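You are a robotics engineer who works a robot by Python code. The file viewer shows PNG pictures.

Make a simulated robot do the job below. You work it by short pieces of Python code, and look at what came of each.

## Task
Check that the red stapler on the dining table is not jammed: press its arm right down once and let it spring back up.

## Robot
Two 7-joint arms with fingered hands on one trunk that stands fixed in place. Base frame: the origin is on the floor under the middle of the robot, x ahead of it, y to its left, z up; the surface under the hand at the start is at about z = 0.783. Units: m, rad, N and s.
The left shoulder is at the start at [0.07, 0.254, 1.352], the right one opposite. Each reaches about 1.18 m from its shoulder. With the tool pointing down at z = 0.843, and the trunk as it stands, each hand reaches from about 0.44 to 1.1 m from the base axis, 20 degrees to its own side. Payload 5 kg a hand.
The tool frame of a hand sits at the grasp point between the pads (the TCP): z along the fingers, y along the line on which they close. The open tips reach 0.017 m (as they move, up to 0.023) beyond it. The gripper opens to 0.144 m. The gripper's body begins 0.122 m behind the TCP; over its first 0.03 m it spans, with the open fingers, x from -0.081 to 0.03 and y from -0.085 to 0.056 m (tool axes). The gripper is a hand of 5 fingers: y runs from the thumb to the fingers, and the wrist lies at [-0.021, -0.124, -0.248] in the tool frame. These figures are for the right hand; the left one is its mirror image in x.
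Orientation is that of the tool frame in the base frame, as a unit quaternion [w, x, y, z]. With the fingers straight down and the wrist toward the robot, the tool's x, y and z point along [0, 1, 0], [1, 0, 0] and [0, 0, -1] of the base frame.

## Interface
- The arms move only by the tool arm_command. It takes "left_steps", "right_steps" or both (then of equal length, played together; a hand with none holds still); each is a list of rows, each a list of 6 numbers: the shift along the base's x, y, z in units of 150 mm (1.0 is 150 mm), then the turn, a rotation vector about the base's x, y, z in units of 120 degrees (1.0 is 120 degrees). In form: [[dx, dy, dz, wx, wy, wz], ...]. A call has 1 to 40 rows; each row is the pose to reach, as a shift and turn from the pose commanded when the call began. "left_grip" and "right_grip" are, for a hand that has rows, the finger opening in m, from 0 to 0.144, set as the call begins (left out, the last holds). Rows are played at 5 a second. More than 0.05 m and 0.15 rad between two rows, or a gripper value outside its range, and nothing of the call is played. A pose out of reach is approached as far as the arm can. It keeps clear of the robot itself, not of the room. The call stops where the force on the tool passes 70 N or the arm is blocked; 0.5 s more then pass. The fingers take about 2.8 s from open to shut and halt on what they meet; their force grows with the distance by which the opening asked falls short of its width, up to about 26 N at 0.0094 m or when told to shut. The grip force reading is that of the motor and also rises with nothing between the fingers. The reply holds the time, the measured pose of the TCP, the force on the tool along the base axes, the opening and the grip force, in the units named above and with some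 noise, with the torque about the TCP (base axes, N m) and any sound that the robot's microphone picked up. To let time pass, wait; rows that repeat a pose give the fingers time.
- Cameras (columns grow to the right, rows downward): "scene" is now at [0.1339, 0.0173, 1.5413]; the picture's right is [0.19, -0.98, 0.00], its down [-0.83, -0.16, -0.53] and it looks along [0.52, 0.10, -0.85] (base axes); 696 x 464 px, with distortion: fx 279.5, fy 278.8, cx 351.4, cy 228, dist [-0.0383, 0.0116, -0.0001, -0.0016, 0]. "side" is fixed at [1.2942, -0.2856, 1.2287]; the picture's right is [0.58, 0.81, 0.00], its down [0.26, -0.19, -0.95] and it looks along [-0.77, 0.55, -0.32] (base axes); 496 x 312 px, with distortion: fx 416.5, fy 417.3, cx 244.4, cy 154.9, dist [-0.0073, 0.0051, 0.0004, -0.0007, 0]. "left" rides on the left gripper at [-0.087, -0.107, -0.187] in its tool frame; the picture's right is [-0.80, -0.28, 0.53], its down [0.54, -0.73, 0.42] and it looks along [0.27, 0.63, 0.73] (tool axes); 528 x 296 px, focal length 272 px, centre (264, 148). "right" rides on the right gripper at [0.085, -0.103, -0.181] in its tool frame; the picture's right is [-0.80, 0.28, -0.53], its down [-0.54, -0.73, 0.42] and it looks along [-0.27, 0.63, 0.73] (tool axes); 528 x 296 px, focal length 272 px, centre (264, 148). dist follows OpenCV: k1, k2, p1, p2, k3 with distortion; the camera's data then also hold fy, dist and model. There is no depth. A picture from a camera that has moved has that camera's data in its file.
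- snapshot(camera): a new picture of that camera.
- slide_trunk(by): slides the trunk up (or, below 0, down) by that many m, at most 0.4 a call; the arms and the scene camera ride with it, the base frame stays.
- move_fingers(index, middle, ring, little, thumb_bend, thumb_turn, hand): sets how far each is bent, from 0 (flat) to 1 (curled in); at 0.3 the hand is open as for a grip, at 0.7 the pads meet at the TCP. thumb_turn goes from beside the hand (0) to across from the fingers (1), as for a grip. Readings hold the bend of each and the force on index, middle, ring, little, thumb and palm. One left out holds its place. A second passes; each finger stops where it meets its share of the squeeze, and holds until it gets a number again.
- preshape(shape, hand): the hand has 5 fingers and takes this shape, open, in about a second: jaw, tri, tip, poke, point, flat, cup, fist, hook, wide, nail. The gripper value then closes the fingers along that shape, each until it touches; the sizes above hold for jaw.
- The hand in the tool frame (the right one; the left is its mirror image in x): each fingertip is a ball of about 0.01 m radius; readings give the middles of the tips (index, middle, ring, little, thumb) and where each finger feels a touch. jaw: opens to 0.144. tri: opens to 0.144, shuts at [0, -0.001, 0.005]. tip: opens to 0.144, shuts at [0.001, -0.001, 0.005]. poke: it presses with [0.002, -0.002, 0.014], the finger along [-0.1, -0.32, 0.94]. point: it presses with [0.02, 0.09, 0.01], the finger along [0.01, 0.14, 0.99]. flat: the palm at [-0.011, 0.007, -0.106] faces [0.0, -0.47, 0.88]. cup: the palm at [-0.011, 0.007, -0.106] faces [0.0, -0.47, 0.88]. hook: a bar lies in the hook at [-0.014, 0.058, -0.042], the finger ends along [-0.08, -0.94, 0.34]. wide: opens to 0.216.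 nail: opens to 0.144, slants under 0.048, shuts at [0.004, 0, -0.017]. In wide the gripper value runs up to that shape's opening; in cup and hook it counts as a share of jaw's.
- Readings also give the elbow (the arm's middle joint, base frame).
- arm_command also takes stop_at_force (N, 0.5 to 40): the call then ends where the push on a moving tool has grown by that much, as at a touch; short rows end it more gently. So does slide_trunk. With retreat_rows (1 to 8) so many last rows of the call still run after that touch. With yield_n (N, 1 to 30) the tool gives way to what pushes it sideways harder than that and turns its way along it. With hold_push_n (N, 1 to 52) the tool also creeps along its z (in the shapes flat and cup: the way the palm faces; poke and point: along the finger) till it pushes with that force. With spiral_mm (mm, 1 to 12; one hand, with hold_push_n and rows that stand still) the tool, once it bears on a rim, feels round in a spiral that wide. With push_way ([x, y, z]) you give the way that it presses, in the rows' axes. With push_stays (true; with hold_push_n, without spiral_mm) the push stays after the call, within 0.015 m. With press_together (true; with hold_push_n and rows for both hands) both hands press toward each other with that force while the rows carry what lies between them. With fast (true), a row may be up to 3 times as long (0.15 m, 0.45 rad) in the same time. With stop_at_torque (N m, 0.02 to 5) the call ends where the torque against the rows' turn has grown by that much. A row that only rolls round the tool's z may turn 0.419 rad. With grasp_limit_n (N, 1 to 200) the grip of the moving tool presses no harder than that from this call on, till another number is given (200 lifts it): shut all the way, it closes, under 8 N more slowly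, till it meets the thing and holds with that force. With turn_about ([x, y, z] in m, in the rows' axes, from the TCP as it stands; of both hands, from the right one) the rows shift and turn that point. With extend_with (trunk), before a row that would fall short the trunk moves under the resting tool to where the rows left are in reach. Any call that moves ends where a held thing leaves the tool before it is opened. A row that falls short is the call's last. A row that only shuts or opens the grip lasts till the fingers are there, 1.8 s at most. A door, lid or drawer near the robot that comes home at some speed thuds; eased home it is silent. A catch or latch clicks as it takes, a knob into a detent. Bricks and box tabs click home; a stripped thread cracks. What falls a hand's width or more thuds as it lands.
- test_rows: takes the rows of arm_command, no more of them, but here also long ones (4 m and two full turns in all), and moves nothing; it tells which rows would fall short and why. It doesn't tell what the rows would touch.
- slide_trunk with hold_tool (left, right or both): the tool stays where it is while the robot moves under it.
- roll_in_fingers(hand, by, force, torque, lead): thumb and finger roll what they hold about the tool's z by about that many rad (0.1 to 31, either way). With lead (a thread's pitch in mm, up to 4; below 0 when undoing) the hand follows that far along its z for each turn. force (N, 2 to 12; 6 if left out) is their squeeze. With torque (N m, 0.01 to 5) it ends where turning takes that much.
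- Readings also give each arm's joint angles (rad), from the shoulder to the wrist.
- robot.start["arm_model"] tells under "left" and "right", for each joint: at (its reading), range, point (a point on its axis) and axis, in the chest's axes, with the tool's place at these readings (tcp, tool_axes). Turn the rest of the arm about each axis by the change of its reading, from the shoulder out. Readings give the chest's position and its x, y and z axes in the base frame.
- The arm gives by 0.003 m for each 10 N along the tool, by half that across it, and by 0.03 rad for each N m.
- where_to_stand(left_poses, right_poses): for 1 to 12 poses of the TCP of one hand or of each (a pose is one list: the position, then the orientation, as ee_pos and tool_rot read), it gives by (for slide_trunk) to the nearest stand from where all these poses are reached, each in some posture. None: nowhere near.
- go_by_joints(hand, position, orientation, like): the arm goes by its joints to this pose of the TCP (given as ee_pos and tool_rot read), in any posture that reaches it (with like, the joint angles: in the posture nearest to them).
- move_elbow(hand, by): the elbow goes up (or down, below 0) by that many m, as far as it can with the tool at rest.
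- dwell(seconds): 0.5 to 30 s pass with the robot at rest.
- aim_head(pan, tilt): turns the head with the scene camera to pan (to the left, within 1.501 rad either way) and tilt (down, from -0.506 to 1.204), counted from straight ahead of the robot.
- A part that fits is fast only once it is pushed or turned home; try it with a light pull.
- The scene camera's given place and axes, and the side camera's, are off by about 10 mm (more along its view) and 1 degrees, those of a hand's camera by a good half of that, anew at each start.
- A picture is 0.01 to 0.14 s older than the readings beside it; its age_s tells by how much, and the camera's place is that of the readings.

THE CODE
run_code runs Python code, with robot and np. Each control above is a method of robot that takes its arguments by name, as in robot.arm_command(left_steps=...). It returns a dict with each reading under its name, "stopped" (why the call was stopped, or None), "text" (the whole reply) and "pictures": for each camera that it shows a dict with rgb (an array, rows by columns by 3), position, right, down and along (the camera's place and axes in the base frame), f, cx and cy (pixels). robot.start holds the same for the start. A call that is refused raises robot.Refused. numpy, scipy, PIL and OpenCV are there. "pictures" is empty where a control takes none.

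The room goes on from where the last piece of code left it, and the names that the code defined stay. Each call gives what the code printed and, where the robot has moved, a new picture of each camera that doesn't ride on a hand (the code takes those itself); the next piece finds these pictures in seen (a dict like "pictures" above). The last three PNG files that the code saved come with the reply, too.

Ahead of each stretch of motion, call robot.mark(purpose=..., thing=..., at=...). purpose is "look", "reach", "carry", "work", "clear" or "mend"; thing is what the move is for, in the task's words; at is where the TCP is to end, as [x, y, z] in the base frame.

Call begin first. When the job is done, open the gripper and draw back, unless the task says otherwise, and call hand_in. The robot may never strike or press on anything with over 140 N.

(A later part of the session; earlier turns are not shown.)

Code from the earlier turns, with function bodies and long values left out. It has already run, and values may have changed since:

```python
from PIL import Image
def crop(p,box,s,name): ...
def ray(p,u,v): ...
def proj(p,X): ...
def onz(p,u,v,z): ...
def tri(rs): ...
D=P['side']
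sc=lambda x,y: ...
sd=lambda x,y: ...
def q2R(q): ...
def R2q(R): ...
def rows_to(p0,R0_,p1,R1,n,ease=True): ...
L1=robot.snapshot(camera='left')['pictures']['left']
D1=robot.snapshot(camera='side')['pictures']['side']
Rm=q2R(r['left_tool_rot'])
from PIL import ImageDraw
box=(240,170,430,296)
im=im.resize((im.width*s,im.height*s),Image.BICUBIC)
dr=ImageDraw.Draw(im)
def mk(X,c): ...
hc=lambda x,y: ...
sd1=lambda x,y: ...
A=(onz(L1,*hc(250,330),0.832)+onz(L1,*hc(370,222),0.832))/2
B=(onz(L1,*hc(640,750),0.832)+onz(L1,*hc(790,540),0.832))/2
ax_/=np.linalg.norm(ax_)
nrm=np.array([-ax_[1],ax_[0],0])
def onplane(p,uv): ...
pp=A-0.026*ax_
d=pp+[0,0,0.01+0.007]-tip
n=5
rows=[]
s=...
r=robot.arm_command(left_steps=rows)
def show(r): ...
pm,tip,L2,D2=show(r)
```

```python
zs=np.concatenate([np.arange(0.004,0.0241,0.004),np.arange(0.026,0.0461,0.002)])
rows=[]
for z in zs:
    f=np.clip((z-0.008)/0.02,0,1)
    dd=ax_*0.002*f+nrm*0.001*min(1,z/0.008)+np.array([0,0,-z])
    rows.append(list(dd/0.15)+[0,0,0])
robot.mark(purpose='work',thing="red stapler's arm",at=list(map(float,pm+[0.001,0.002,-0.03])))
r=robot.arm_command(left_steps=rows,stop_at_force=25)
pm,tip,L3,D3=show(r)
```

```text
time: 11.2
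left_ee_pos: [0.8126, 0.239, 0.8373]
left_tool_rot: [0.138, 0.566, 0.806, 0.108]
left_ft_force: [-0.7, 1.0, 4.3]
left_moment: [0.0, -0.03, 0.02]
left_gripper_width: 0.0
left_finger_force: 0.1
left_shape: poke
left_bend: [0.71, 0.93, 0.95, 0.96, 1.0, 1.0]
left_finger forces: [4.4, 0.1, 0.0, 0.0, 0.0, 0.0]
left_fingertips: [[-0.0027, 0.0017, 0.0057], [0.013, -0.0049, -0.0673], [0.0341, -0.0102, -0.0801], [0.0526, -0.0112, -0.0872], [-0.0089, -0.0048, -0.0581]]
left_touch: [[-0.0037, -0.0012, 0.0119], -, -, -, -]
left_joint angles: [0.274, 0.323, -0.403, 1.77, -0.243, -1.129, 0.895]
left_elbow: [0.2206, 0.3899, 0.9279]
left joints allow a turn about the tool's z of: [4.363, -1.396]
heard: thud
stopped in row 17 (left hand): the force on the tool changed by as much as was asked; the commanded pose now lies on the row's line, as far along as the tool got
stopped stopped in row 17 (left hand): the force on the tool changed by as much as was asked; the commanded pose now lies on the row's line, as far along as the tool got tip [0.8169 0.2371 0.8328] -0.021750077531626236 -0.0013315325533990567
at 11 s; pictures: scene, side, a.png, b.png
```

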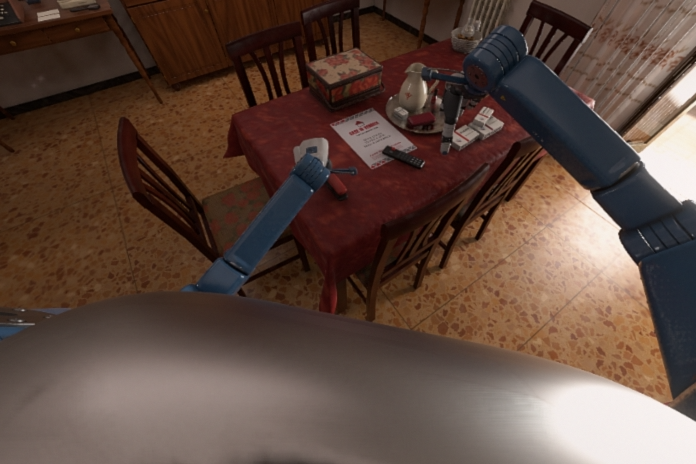

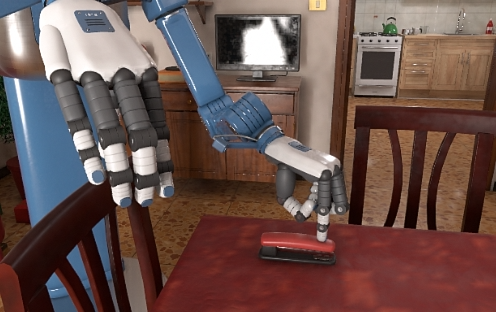

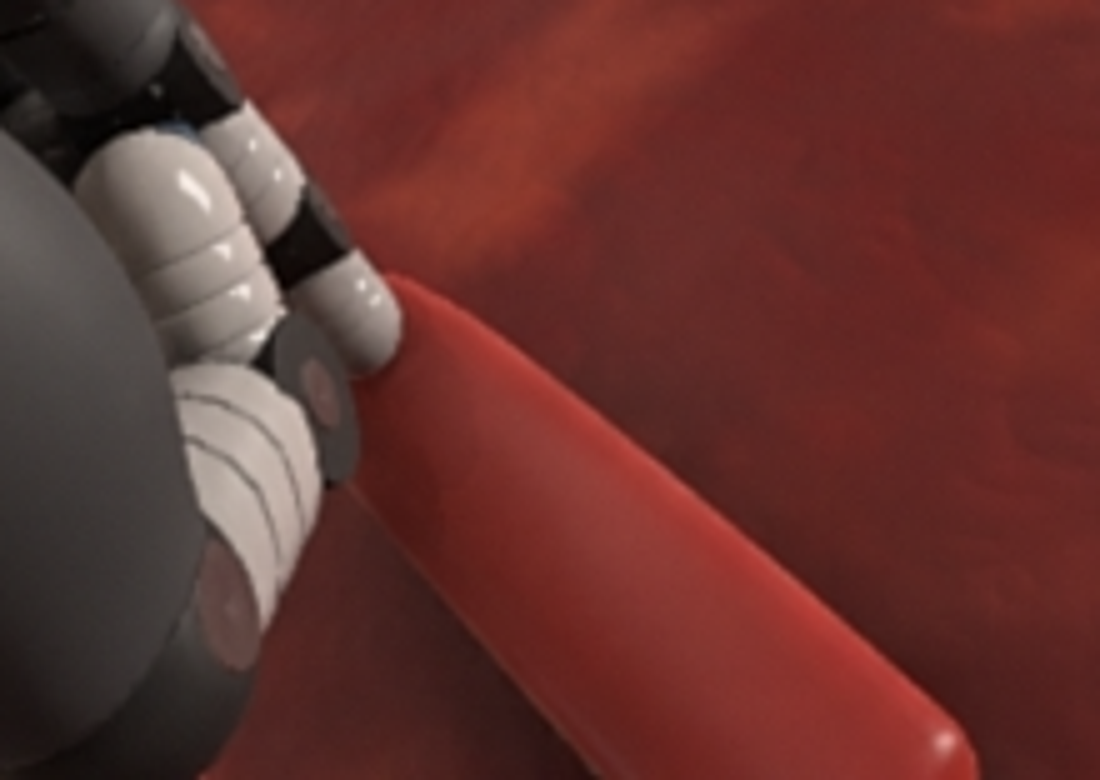

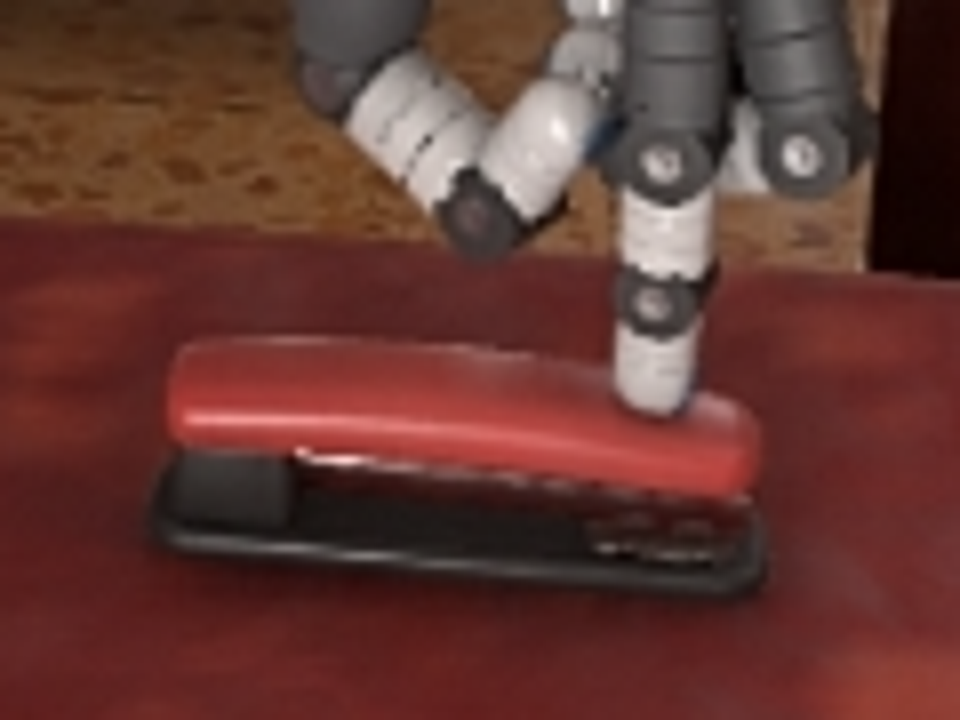

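```python
ims=[robot.snapshot(camera='side')['pictures']['side']['rgb'].astype(float) for _ in range(6)]
now=np.mean(ims,0); before=np.mean([D['rgb'],D1['rgb'],D2['rgb']],0)
def z(a):
    a=(255*(a/255)**0.6).astype(np.uint8)
    return np.array(Image.fromarray(a).crop((270,224,342,270)).resize((72*14,46*14),Image.LANCZOS))
Image.fromarray(np.vstack([z(before),z(now)])).save('a.png')
for u in (318,326,331):
    print(u)
    for v in range(236,266): print(v,before[v,u].round(),now[v,u].round())
```

```text
318
236 [175.  70.  65.] [194. 181. 177.]
237 [181.  70.  65.] [192. 178. 174.]
238 [189.  77.  72.] [189. 171. 168.]
239 [202.  92.  86.] [176. 150. 146.]
240 [191.  80.  74.] [127.  85.  82.]
241 [180.  69.  63.] [103.  43.  40.]
242 [167.  67.  62.] [127.  52.  47.]
243 [143.  71.  66.] [149.  60.  55.]
244 [116.  71.  67.] [163.  65.  60.]
245 [73. 38. 35.] [173.  69.  63.]
246 [68. 31. 29.] [190.  83.  78.]
247 [94. 55. 53.] [190.  80.  75.]
248 [88. 47. 44.] [182.  70.  65.]
249 [82. 38. 35.] [174.  69.  64.]
250 [72. 35. 31.] [142.  61.  57.]
251 [99. 74. 67.] [112.  64.  61.]
252 [135. 118. 108.] [80. 50. 48.]
253 [135. 119. 109.] [53. 26. 24.]
254 [132. 116. 106.] [62. 36. 34.]
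255 [131. 115. 105.] [62. 40. 37.]
256 [157. 140. 129.] [41. 23. 20.]
257 [149. 132. 122.] [49. 34. 30.]
258 [156. 143. 135.] [72. 60. 57.]
259 [56. 47. 41.] [14.  6.  4.]
260 [50. 44. 40.] [32. 26. 24.]
261 [60. 55. 52.] [54. 48. 47.]
262 [56. 49. 48.] [56. 49. 48.]
263 [43. 31. 29.] [44. 31. 29.]
264 [42. 19. 17.] [44. 20. 18.]
265 [53. 21. 19.] [58. 23. 22.]
326
236 [172.  70.  64.] [110.  91.  92.]
237 [183.  73.  68.] [98. 80. 84.]
238 [184.  71.  65.] [80. 61. 66.]
239 [193.  79.  74.] [106.  82.  87.]
240 [192.  77.  72.] [117.  85.  90.]
241 [180.  67.  62.] [126.  82.  84.]
242 [163.  64.  59.] [127.  67.  66.]
243 [143.  74.  69.] [133.  58.  56.]
244 [131.  87.  83.] [146.  60.  56.]
245 [76. 39. 37.] [163.  66.  61.]
246 [69. 28. 26.] [177.  71.  66.]
247 [83. 39. 38.] [184.  72.  67.]
248 [87. 43. 42.] [189.  76.  70.]
249 [83. 37. 35.] [182.  70.  64.]
250 [78. 34. 32.] [171.  68.  63.]
251 [76. 42. 38.] [138.  57.  53.]
252 [120.  97.  91.] [90. 38. 34.]
253 [140. 123. 114.] [66. 30. 28.]
254 [119. 103.  93.] [51. 20. 18.]
255 [117. 100.  91.] [72. 46. 43.]
256 [126. 108.  99.] [58. 37. 34.]
257 [127. 110. 100.] [40. 23. 20.]
258 [147. 131. 121.] [54. 40. 36.]
259 [154. 139. 131.] [73. 63. 59.]
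260 [68. 58. 52.] [32. 24. 21.]
261 [55. 47. 43.] [38. 32. 30.]
262 [68. 62. 59.] [63. 57. 56.]
263 [52. 43. 42.] [53. 44. 43.]
264 [44. 27. 26.] [43. 26. 25.]
265 [52. 24. 23.] [53. 24. 23.]
331
236 [161.  68.  65.] [90. 38. 36.]
237 [174.  74.  70.] [91. 38. 36.]
238 [168.  62.  58.] [90. 36. 34.]
239 [165.  55.  50.] [98. 44. 42.]
240 [161.  53.  48.] [142.  87.  85.]
241 [148.  51.  47.] [166. 108. 107.]
242 [131.  55.  52.] [158.  95.  93.]
243 [131.  79.  76.] [149.  77.  74.]
244 [98. 57. 54.] [145.  64.  61.]
245 [77. 32. 29.] [154.  65.  62.]
246 [78. 26. 24.] [172.  74.  70.]
247 [83. 28. 25.] [180.  72.  68.]
248 [88. 34. 32.] [176.  63.  58.]
249 [90. 38. 36.] [171.  59.  54.]
250 [88. 38. 35.] [159.  56.  52.]
251 [81. 38. 35.] [139.  57.  54.]
252 [80. 49. 45.] [116.  61.  57.]
253 [85. 67. 62.] [83. 42. 38.]
254 [96. 84. 79.] [62. 23. 21.]
255 [99. 88. 82.] [58. 20. 19.]
256 [115. 103.  97.] [59. 29. 28.]
257 [101.  88.  83.] [51. 31. 30.]
258 [111.  98.  92.] [58. 44. 42.]
259 [112. 101.  97.] [51. 39. 38.]
260 [53. 44. 41.] [40. 31. 30.]
261 [62. 55. 53.] [49. 43. 41.]
262 [54. 48. 46.] [50. 44. 42.]
263 [45. 36. 35.] [46. 38. 36.]
264 [42. 27. 25.] [42. 27. 25.]
265 [54. 27. 26.] [52. 25. 24.]
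at 11 s; pictures: a.png
```

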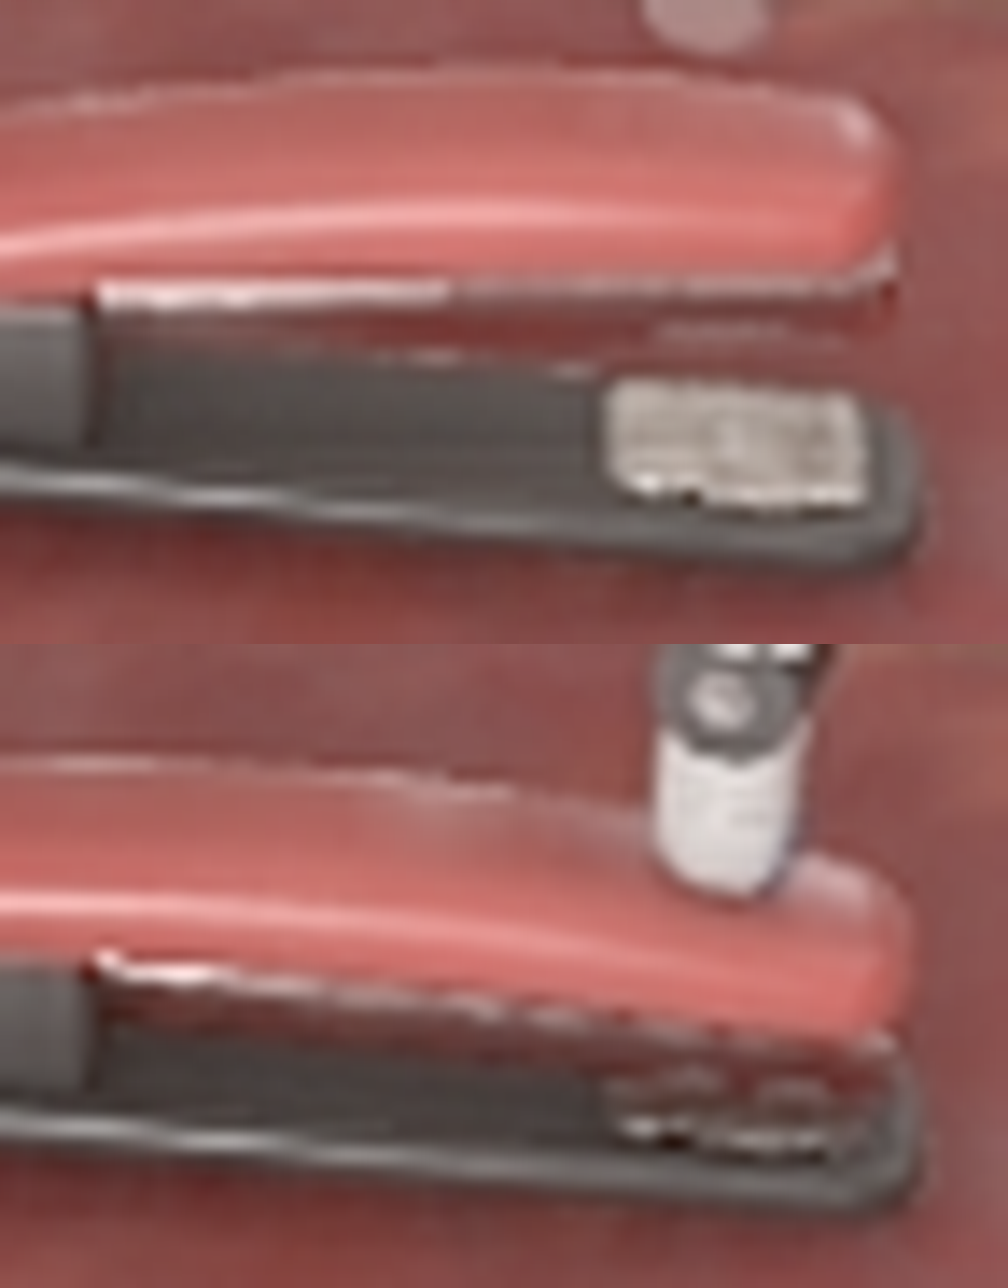

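```python
ups=[0.004,0.010,0.017,0.025,0.036,0.052,0.072,0.095,0.118,0.138,0.152,0.160]
back=[0,0,0,0,0,0.03,0.12,0.28,0.5,0.73,0.91,1.0]
dv=np.array([-0.09,0.05,0])
rows=[list((np.array([0,0,u])+dv*b-ax_*0.002*min(1,u/0.02))/0.15)+[0,0,0] for u,b in zip(ups,back)]
robot.mark(purpose='clear',thing='red stapler',at=list(map(float,pm+dv+[0,0,0.16])))
r=robot.arm_command(left_steps=rows);print(r['text'])
r=robot.preshape(shape='jaw',hand='left')
print(r['text'])
D4=robot.snapshot(camera='side')['pictures']['side']
def z2(a): return np.array(Image.fromarray(a).crop((245,220,350,275)).resize((105*9,55*9),Image.LANCZOS))
Image.fromarray(np.vstack([z2(D['rgb']),z2(D4['rgb'])])).save('a.png')
```

```text
time: 14.1
left_ee_pos: [0.7211, 0.288, 0.9965]
left_tool_rot: [0.135, 0.564, 0.807, 0.106]
left_ft_force: [-0.5, 0.1, 0.2]
left_moment: [-0.01, -0.05, 0.05]
left_gripper_width: 0.0
left_finger_force: 0.1
left_shape: poke
left_bend: [0.71, 0.93, 0.95, 0.96, 1.0, 1.0]
left_finger forces: [0.0, 0.1, 0.0, 0.0, 0.1, 0.1]
left_fingertips: [[-0.003, -0.0005, 0.0041], [0.013, -0.0049, -0.0673], [0.0341, -0.0102, -0.0801], [0.0526, -0.0112, -0.0872], [-0.0089, -0.0048, -0.0581]]
left_joint angles: [0.248, 0.45, -0.274, 2.199, -0.058, -1.489, 0.778]
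left_elbow: [0.2099, 0.4511, 0.951]
right_ee_pos: [0.8207, -0.1207, 1.057]
right_tool_rot: [0.0, 0.707, 0.707, -0.001]
right_ft_force: [0.3, 0.2, -0.9]
right_moment: [-0.02, -0.03, 0.02]
right_gripper_width: 0.1437
right_finger_force: 0.1
right_shape: jaw
right_bend: [0.3, 0.3, 0.3, 0.3, 0.3, 0.97]
right_finger forces: [0.0, 0.1, 0.0, 0.0, 0.0, 0.0]
right_fingertips: [[0.0091, 0.0807, 0.0048], [-0.0159, 0.082, 0.0062], [-0.0387, 0.0841, -0.0004], [-0.0608, 0.0794, -0.0257], [0.0002, -0.0828, 0.0025]]
right_joint angles: [1.087, 0.553, -1.002, 1.749, -2.48, 1.539, -2.217]
right_elbow: [0.4452, -0.4749, 1.1757]
left joints allow a turn about the tool's z of: [4.538, -1.396]
trunk travel left (down, up): [-0.45, 0.49]
chest position: [0.0074, 0.0009, 1.3527]
chest axes: [[1.0, -0.0001, -0.0053], [0.0001, 1.0, -0.0003], [0.0053, 0.0003, 1.0]]
head pan, tilt: [0.19, 1.004]
time: 15.0
left_ee_pos: [0.7212, 0.2889, 0.9959]
left_tool_rot: [0.133, 0.565, 0.808, 0.104]
left_ft_force: [0.0, 0.0, 0.8]
left_moment: [0.03, -0.02, 0.0]
left_gripper_width: 0.1301
left_finger_force: 0.1
left_shape: jaw
left_bend: [0.33, 0.35, 0.32, 0.41, 0.34, 0.98]
left_finger forces: [0.0, 0.1, 0.1, 0.0, 0.0, 0.0]
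left_fingertips: [[-0.006, 0.0762, 0.0063], [0.0164, 0.0725, 0.0044], [0.0389, 0.0781, 0.001], [0.0616, 0.0681, -0.0212], [-0.0003, -0.0792, 0.0039]]
left_joint angles: [0.251, 0.45, -0.274, 2.197, -0.056, -1.491, 0.777]
left_elbow: [0.2088, 0.4523, 0.9499]
right_ee_pos: [0.8208, -0.1208, 1.0569]
right_tool_rot: [0.0, 0.707, 0.707, -0.001]
right_ft_force: [0.1, 0.8, -0.5]
right_moment: [0.0, 0.01, 0.01]
right_gripper_width: 0.1437
right_finger_force: 0.0
right_shape: jaw
right_bend: [0.3, 0.3, 0.3, 0.3, 0.3, 0.97]
right_finger forces: [0.0, 0.0, 0.0, 0.0, 0.0, 0.1]
right_fingertips: [[0.0091, 0.0807, 0.0048], [-0.0159, 0.082, 0.0062], [-0.0387, 0.0841, -0.0004], [-0.0608, 0.0794, -0.0257], [0.0002, -0.0828, 0.0025]]
right_joint angles: [1.087, 0.553, -1.002, 1.751, -2.482, 1.539, -2.215]
right_elbow: [0.4452, -0.4749, 1.1757]
trunk travel left (down, up): [-0.45, 0.49]
chest position: [0.0077, 0.0009, 1.3527]
chest axes: [[1.0, 0.0, -0.0055], [0.0, 1.0, -0.0003], [0.0055, 0.0003, 1.0]]
head pan, tilt: [0.19, 1.004]
at 15 s; pictures: scene, side, a.png
```

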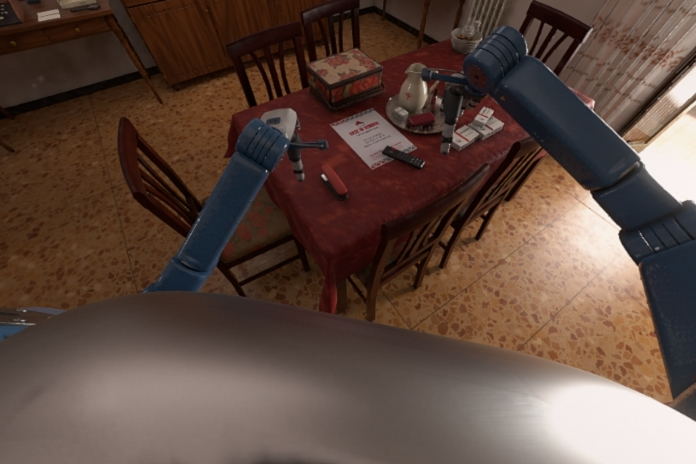

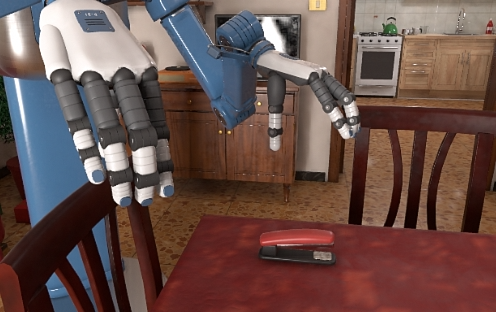

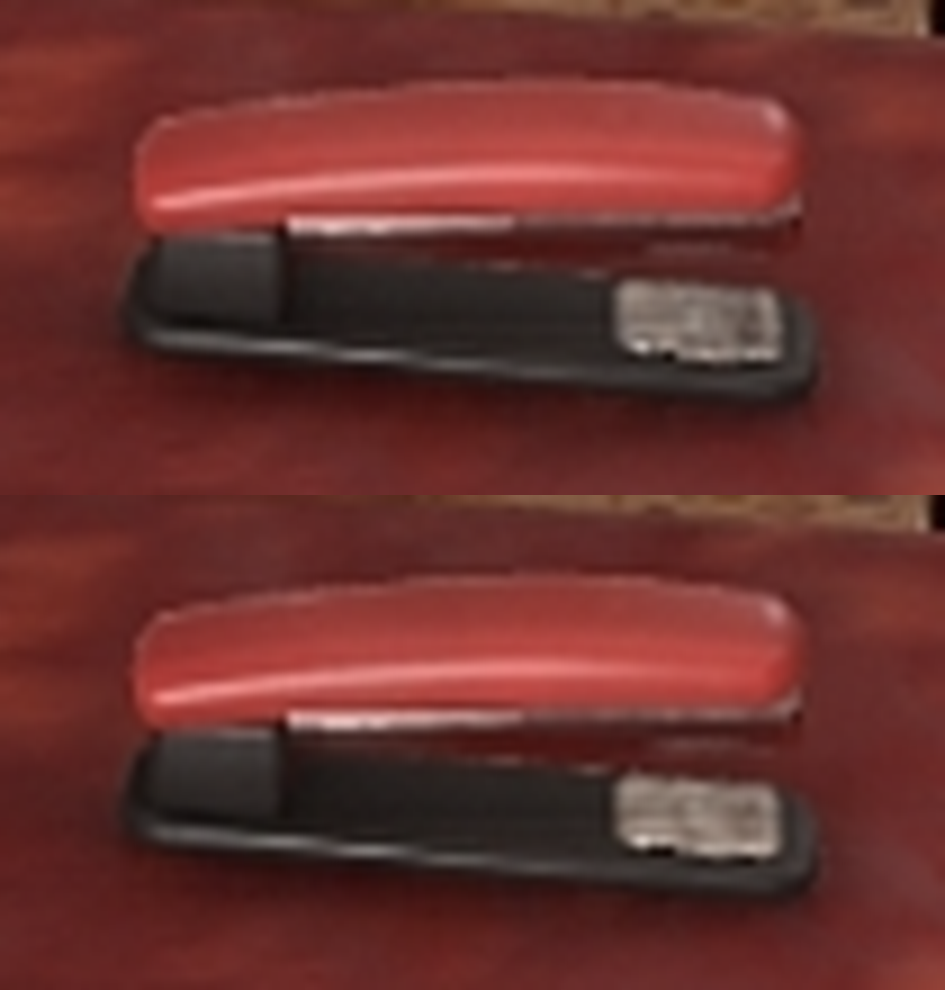

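Request:
hand_in()

```text
Handed in.
```

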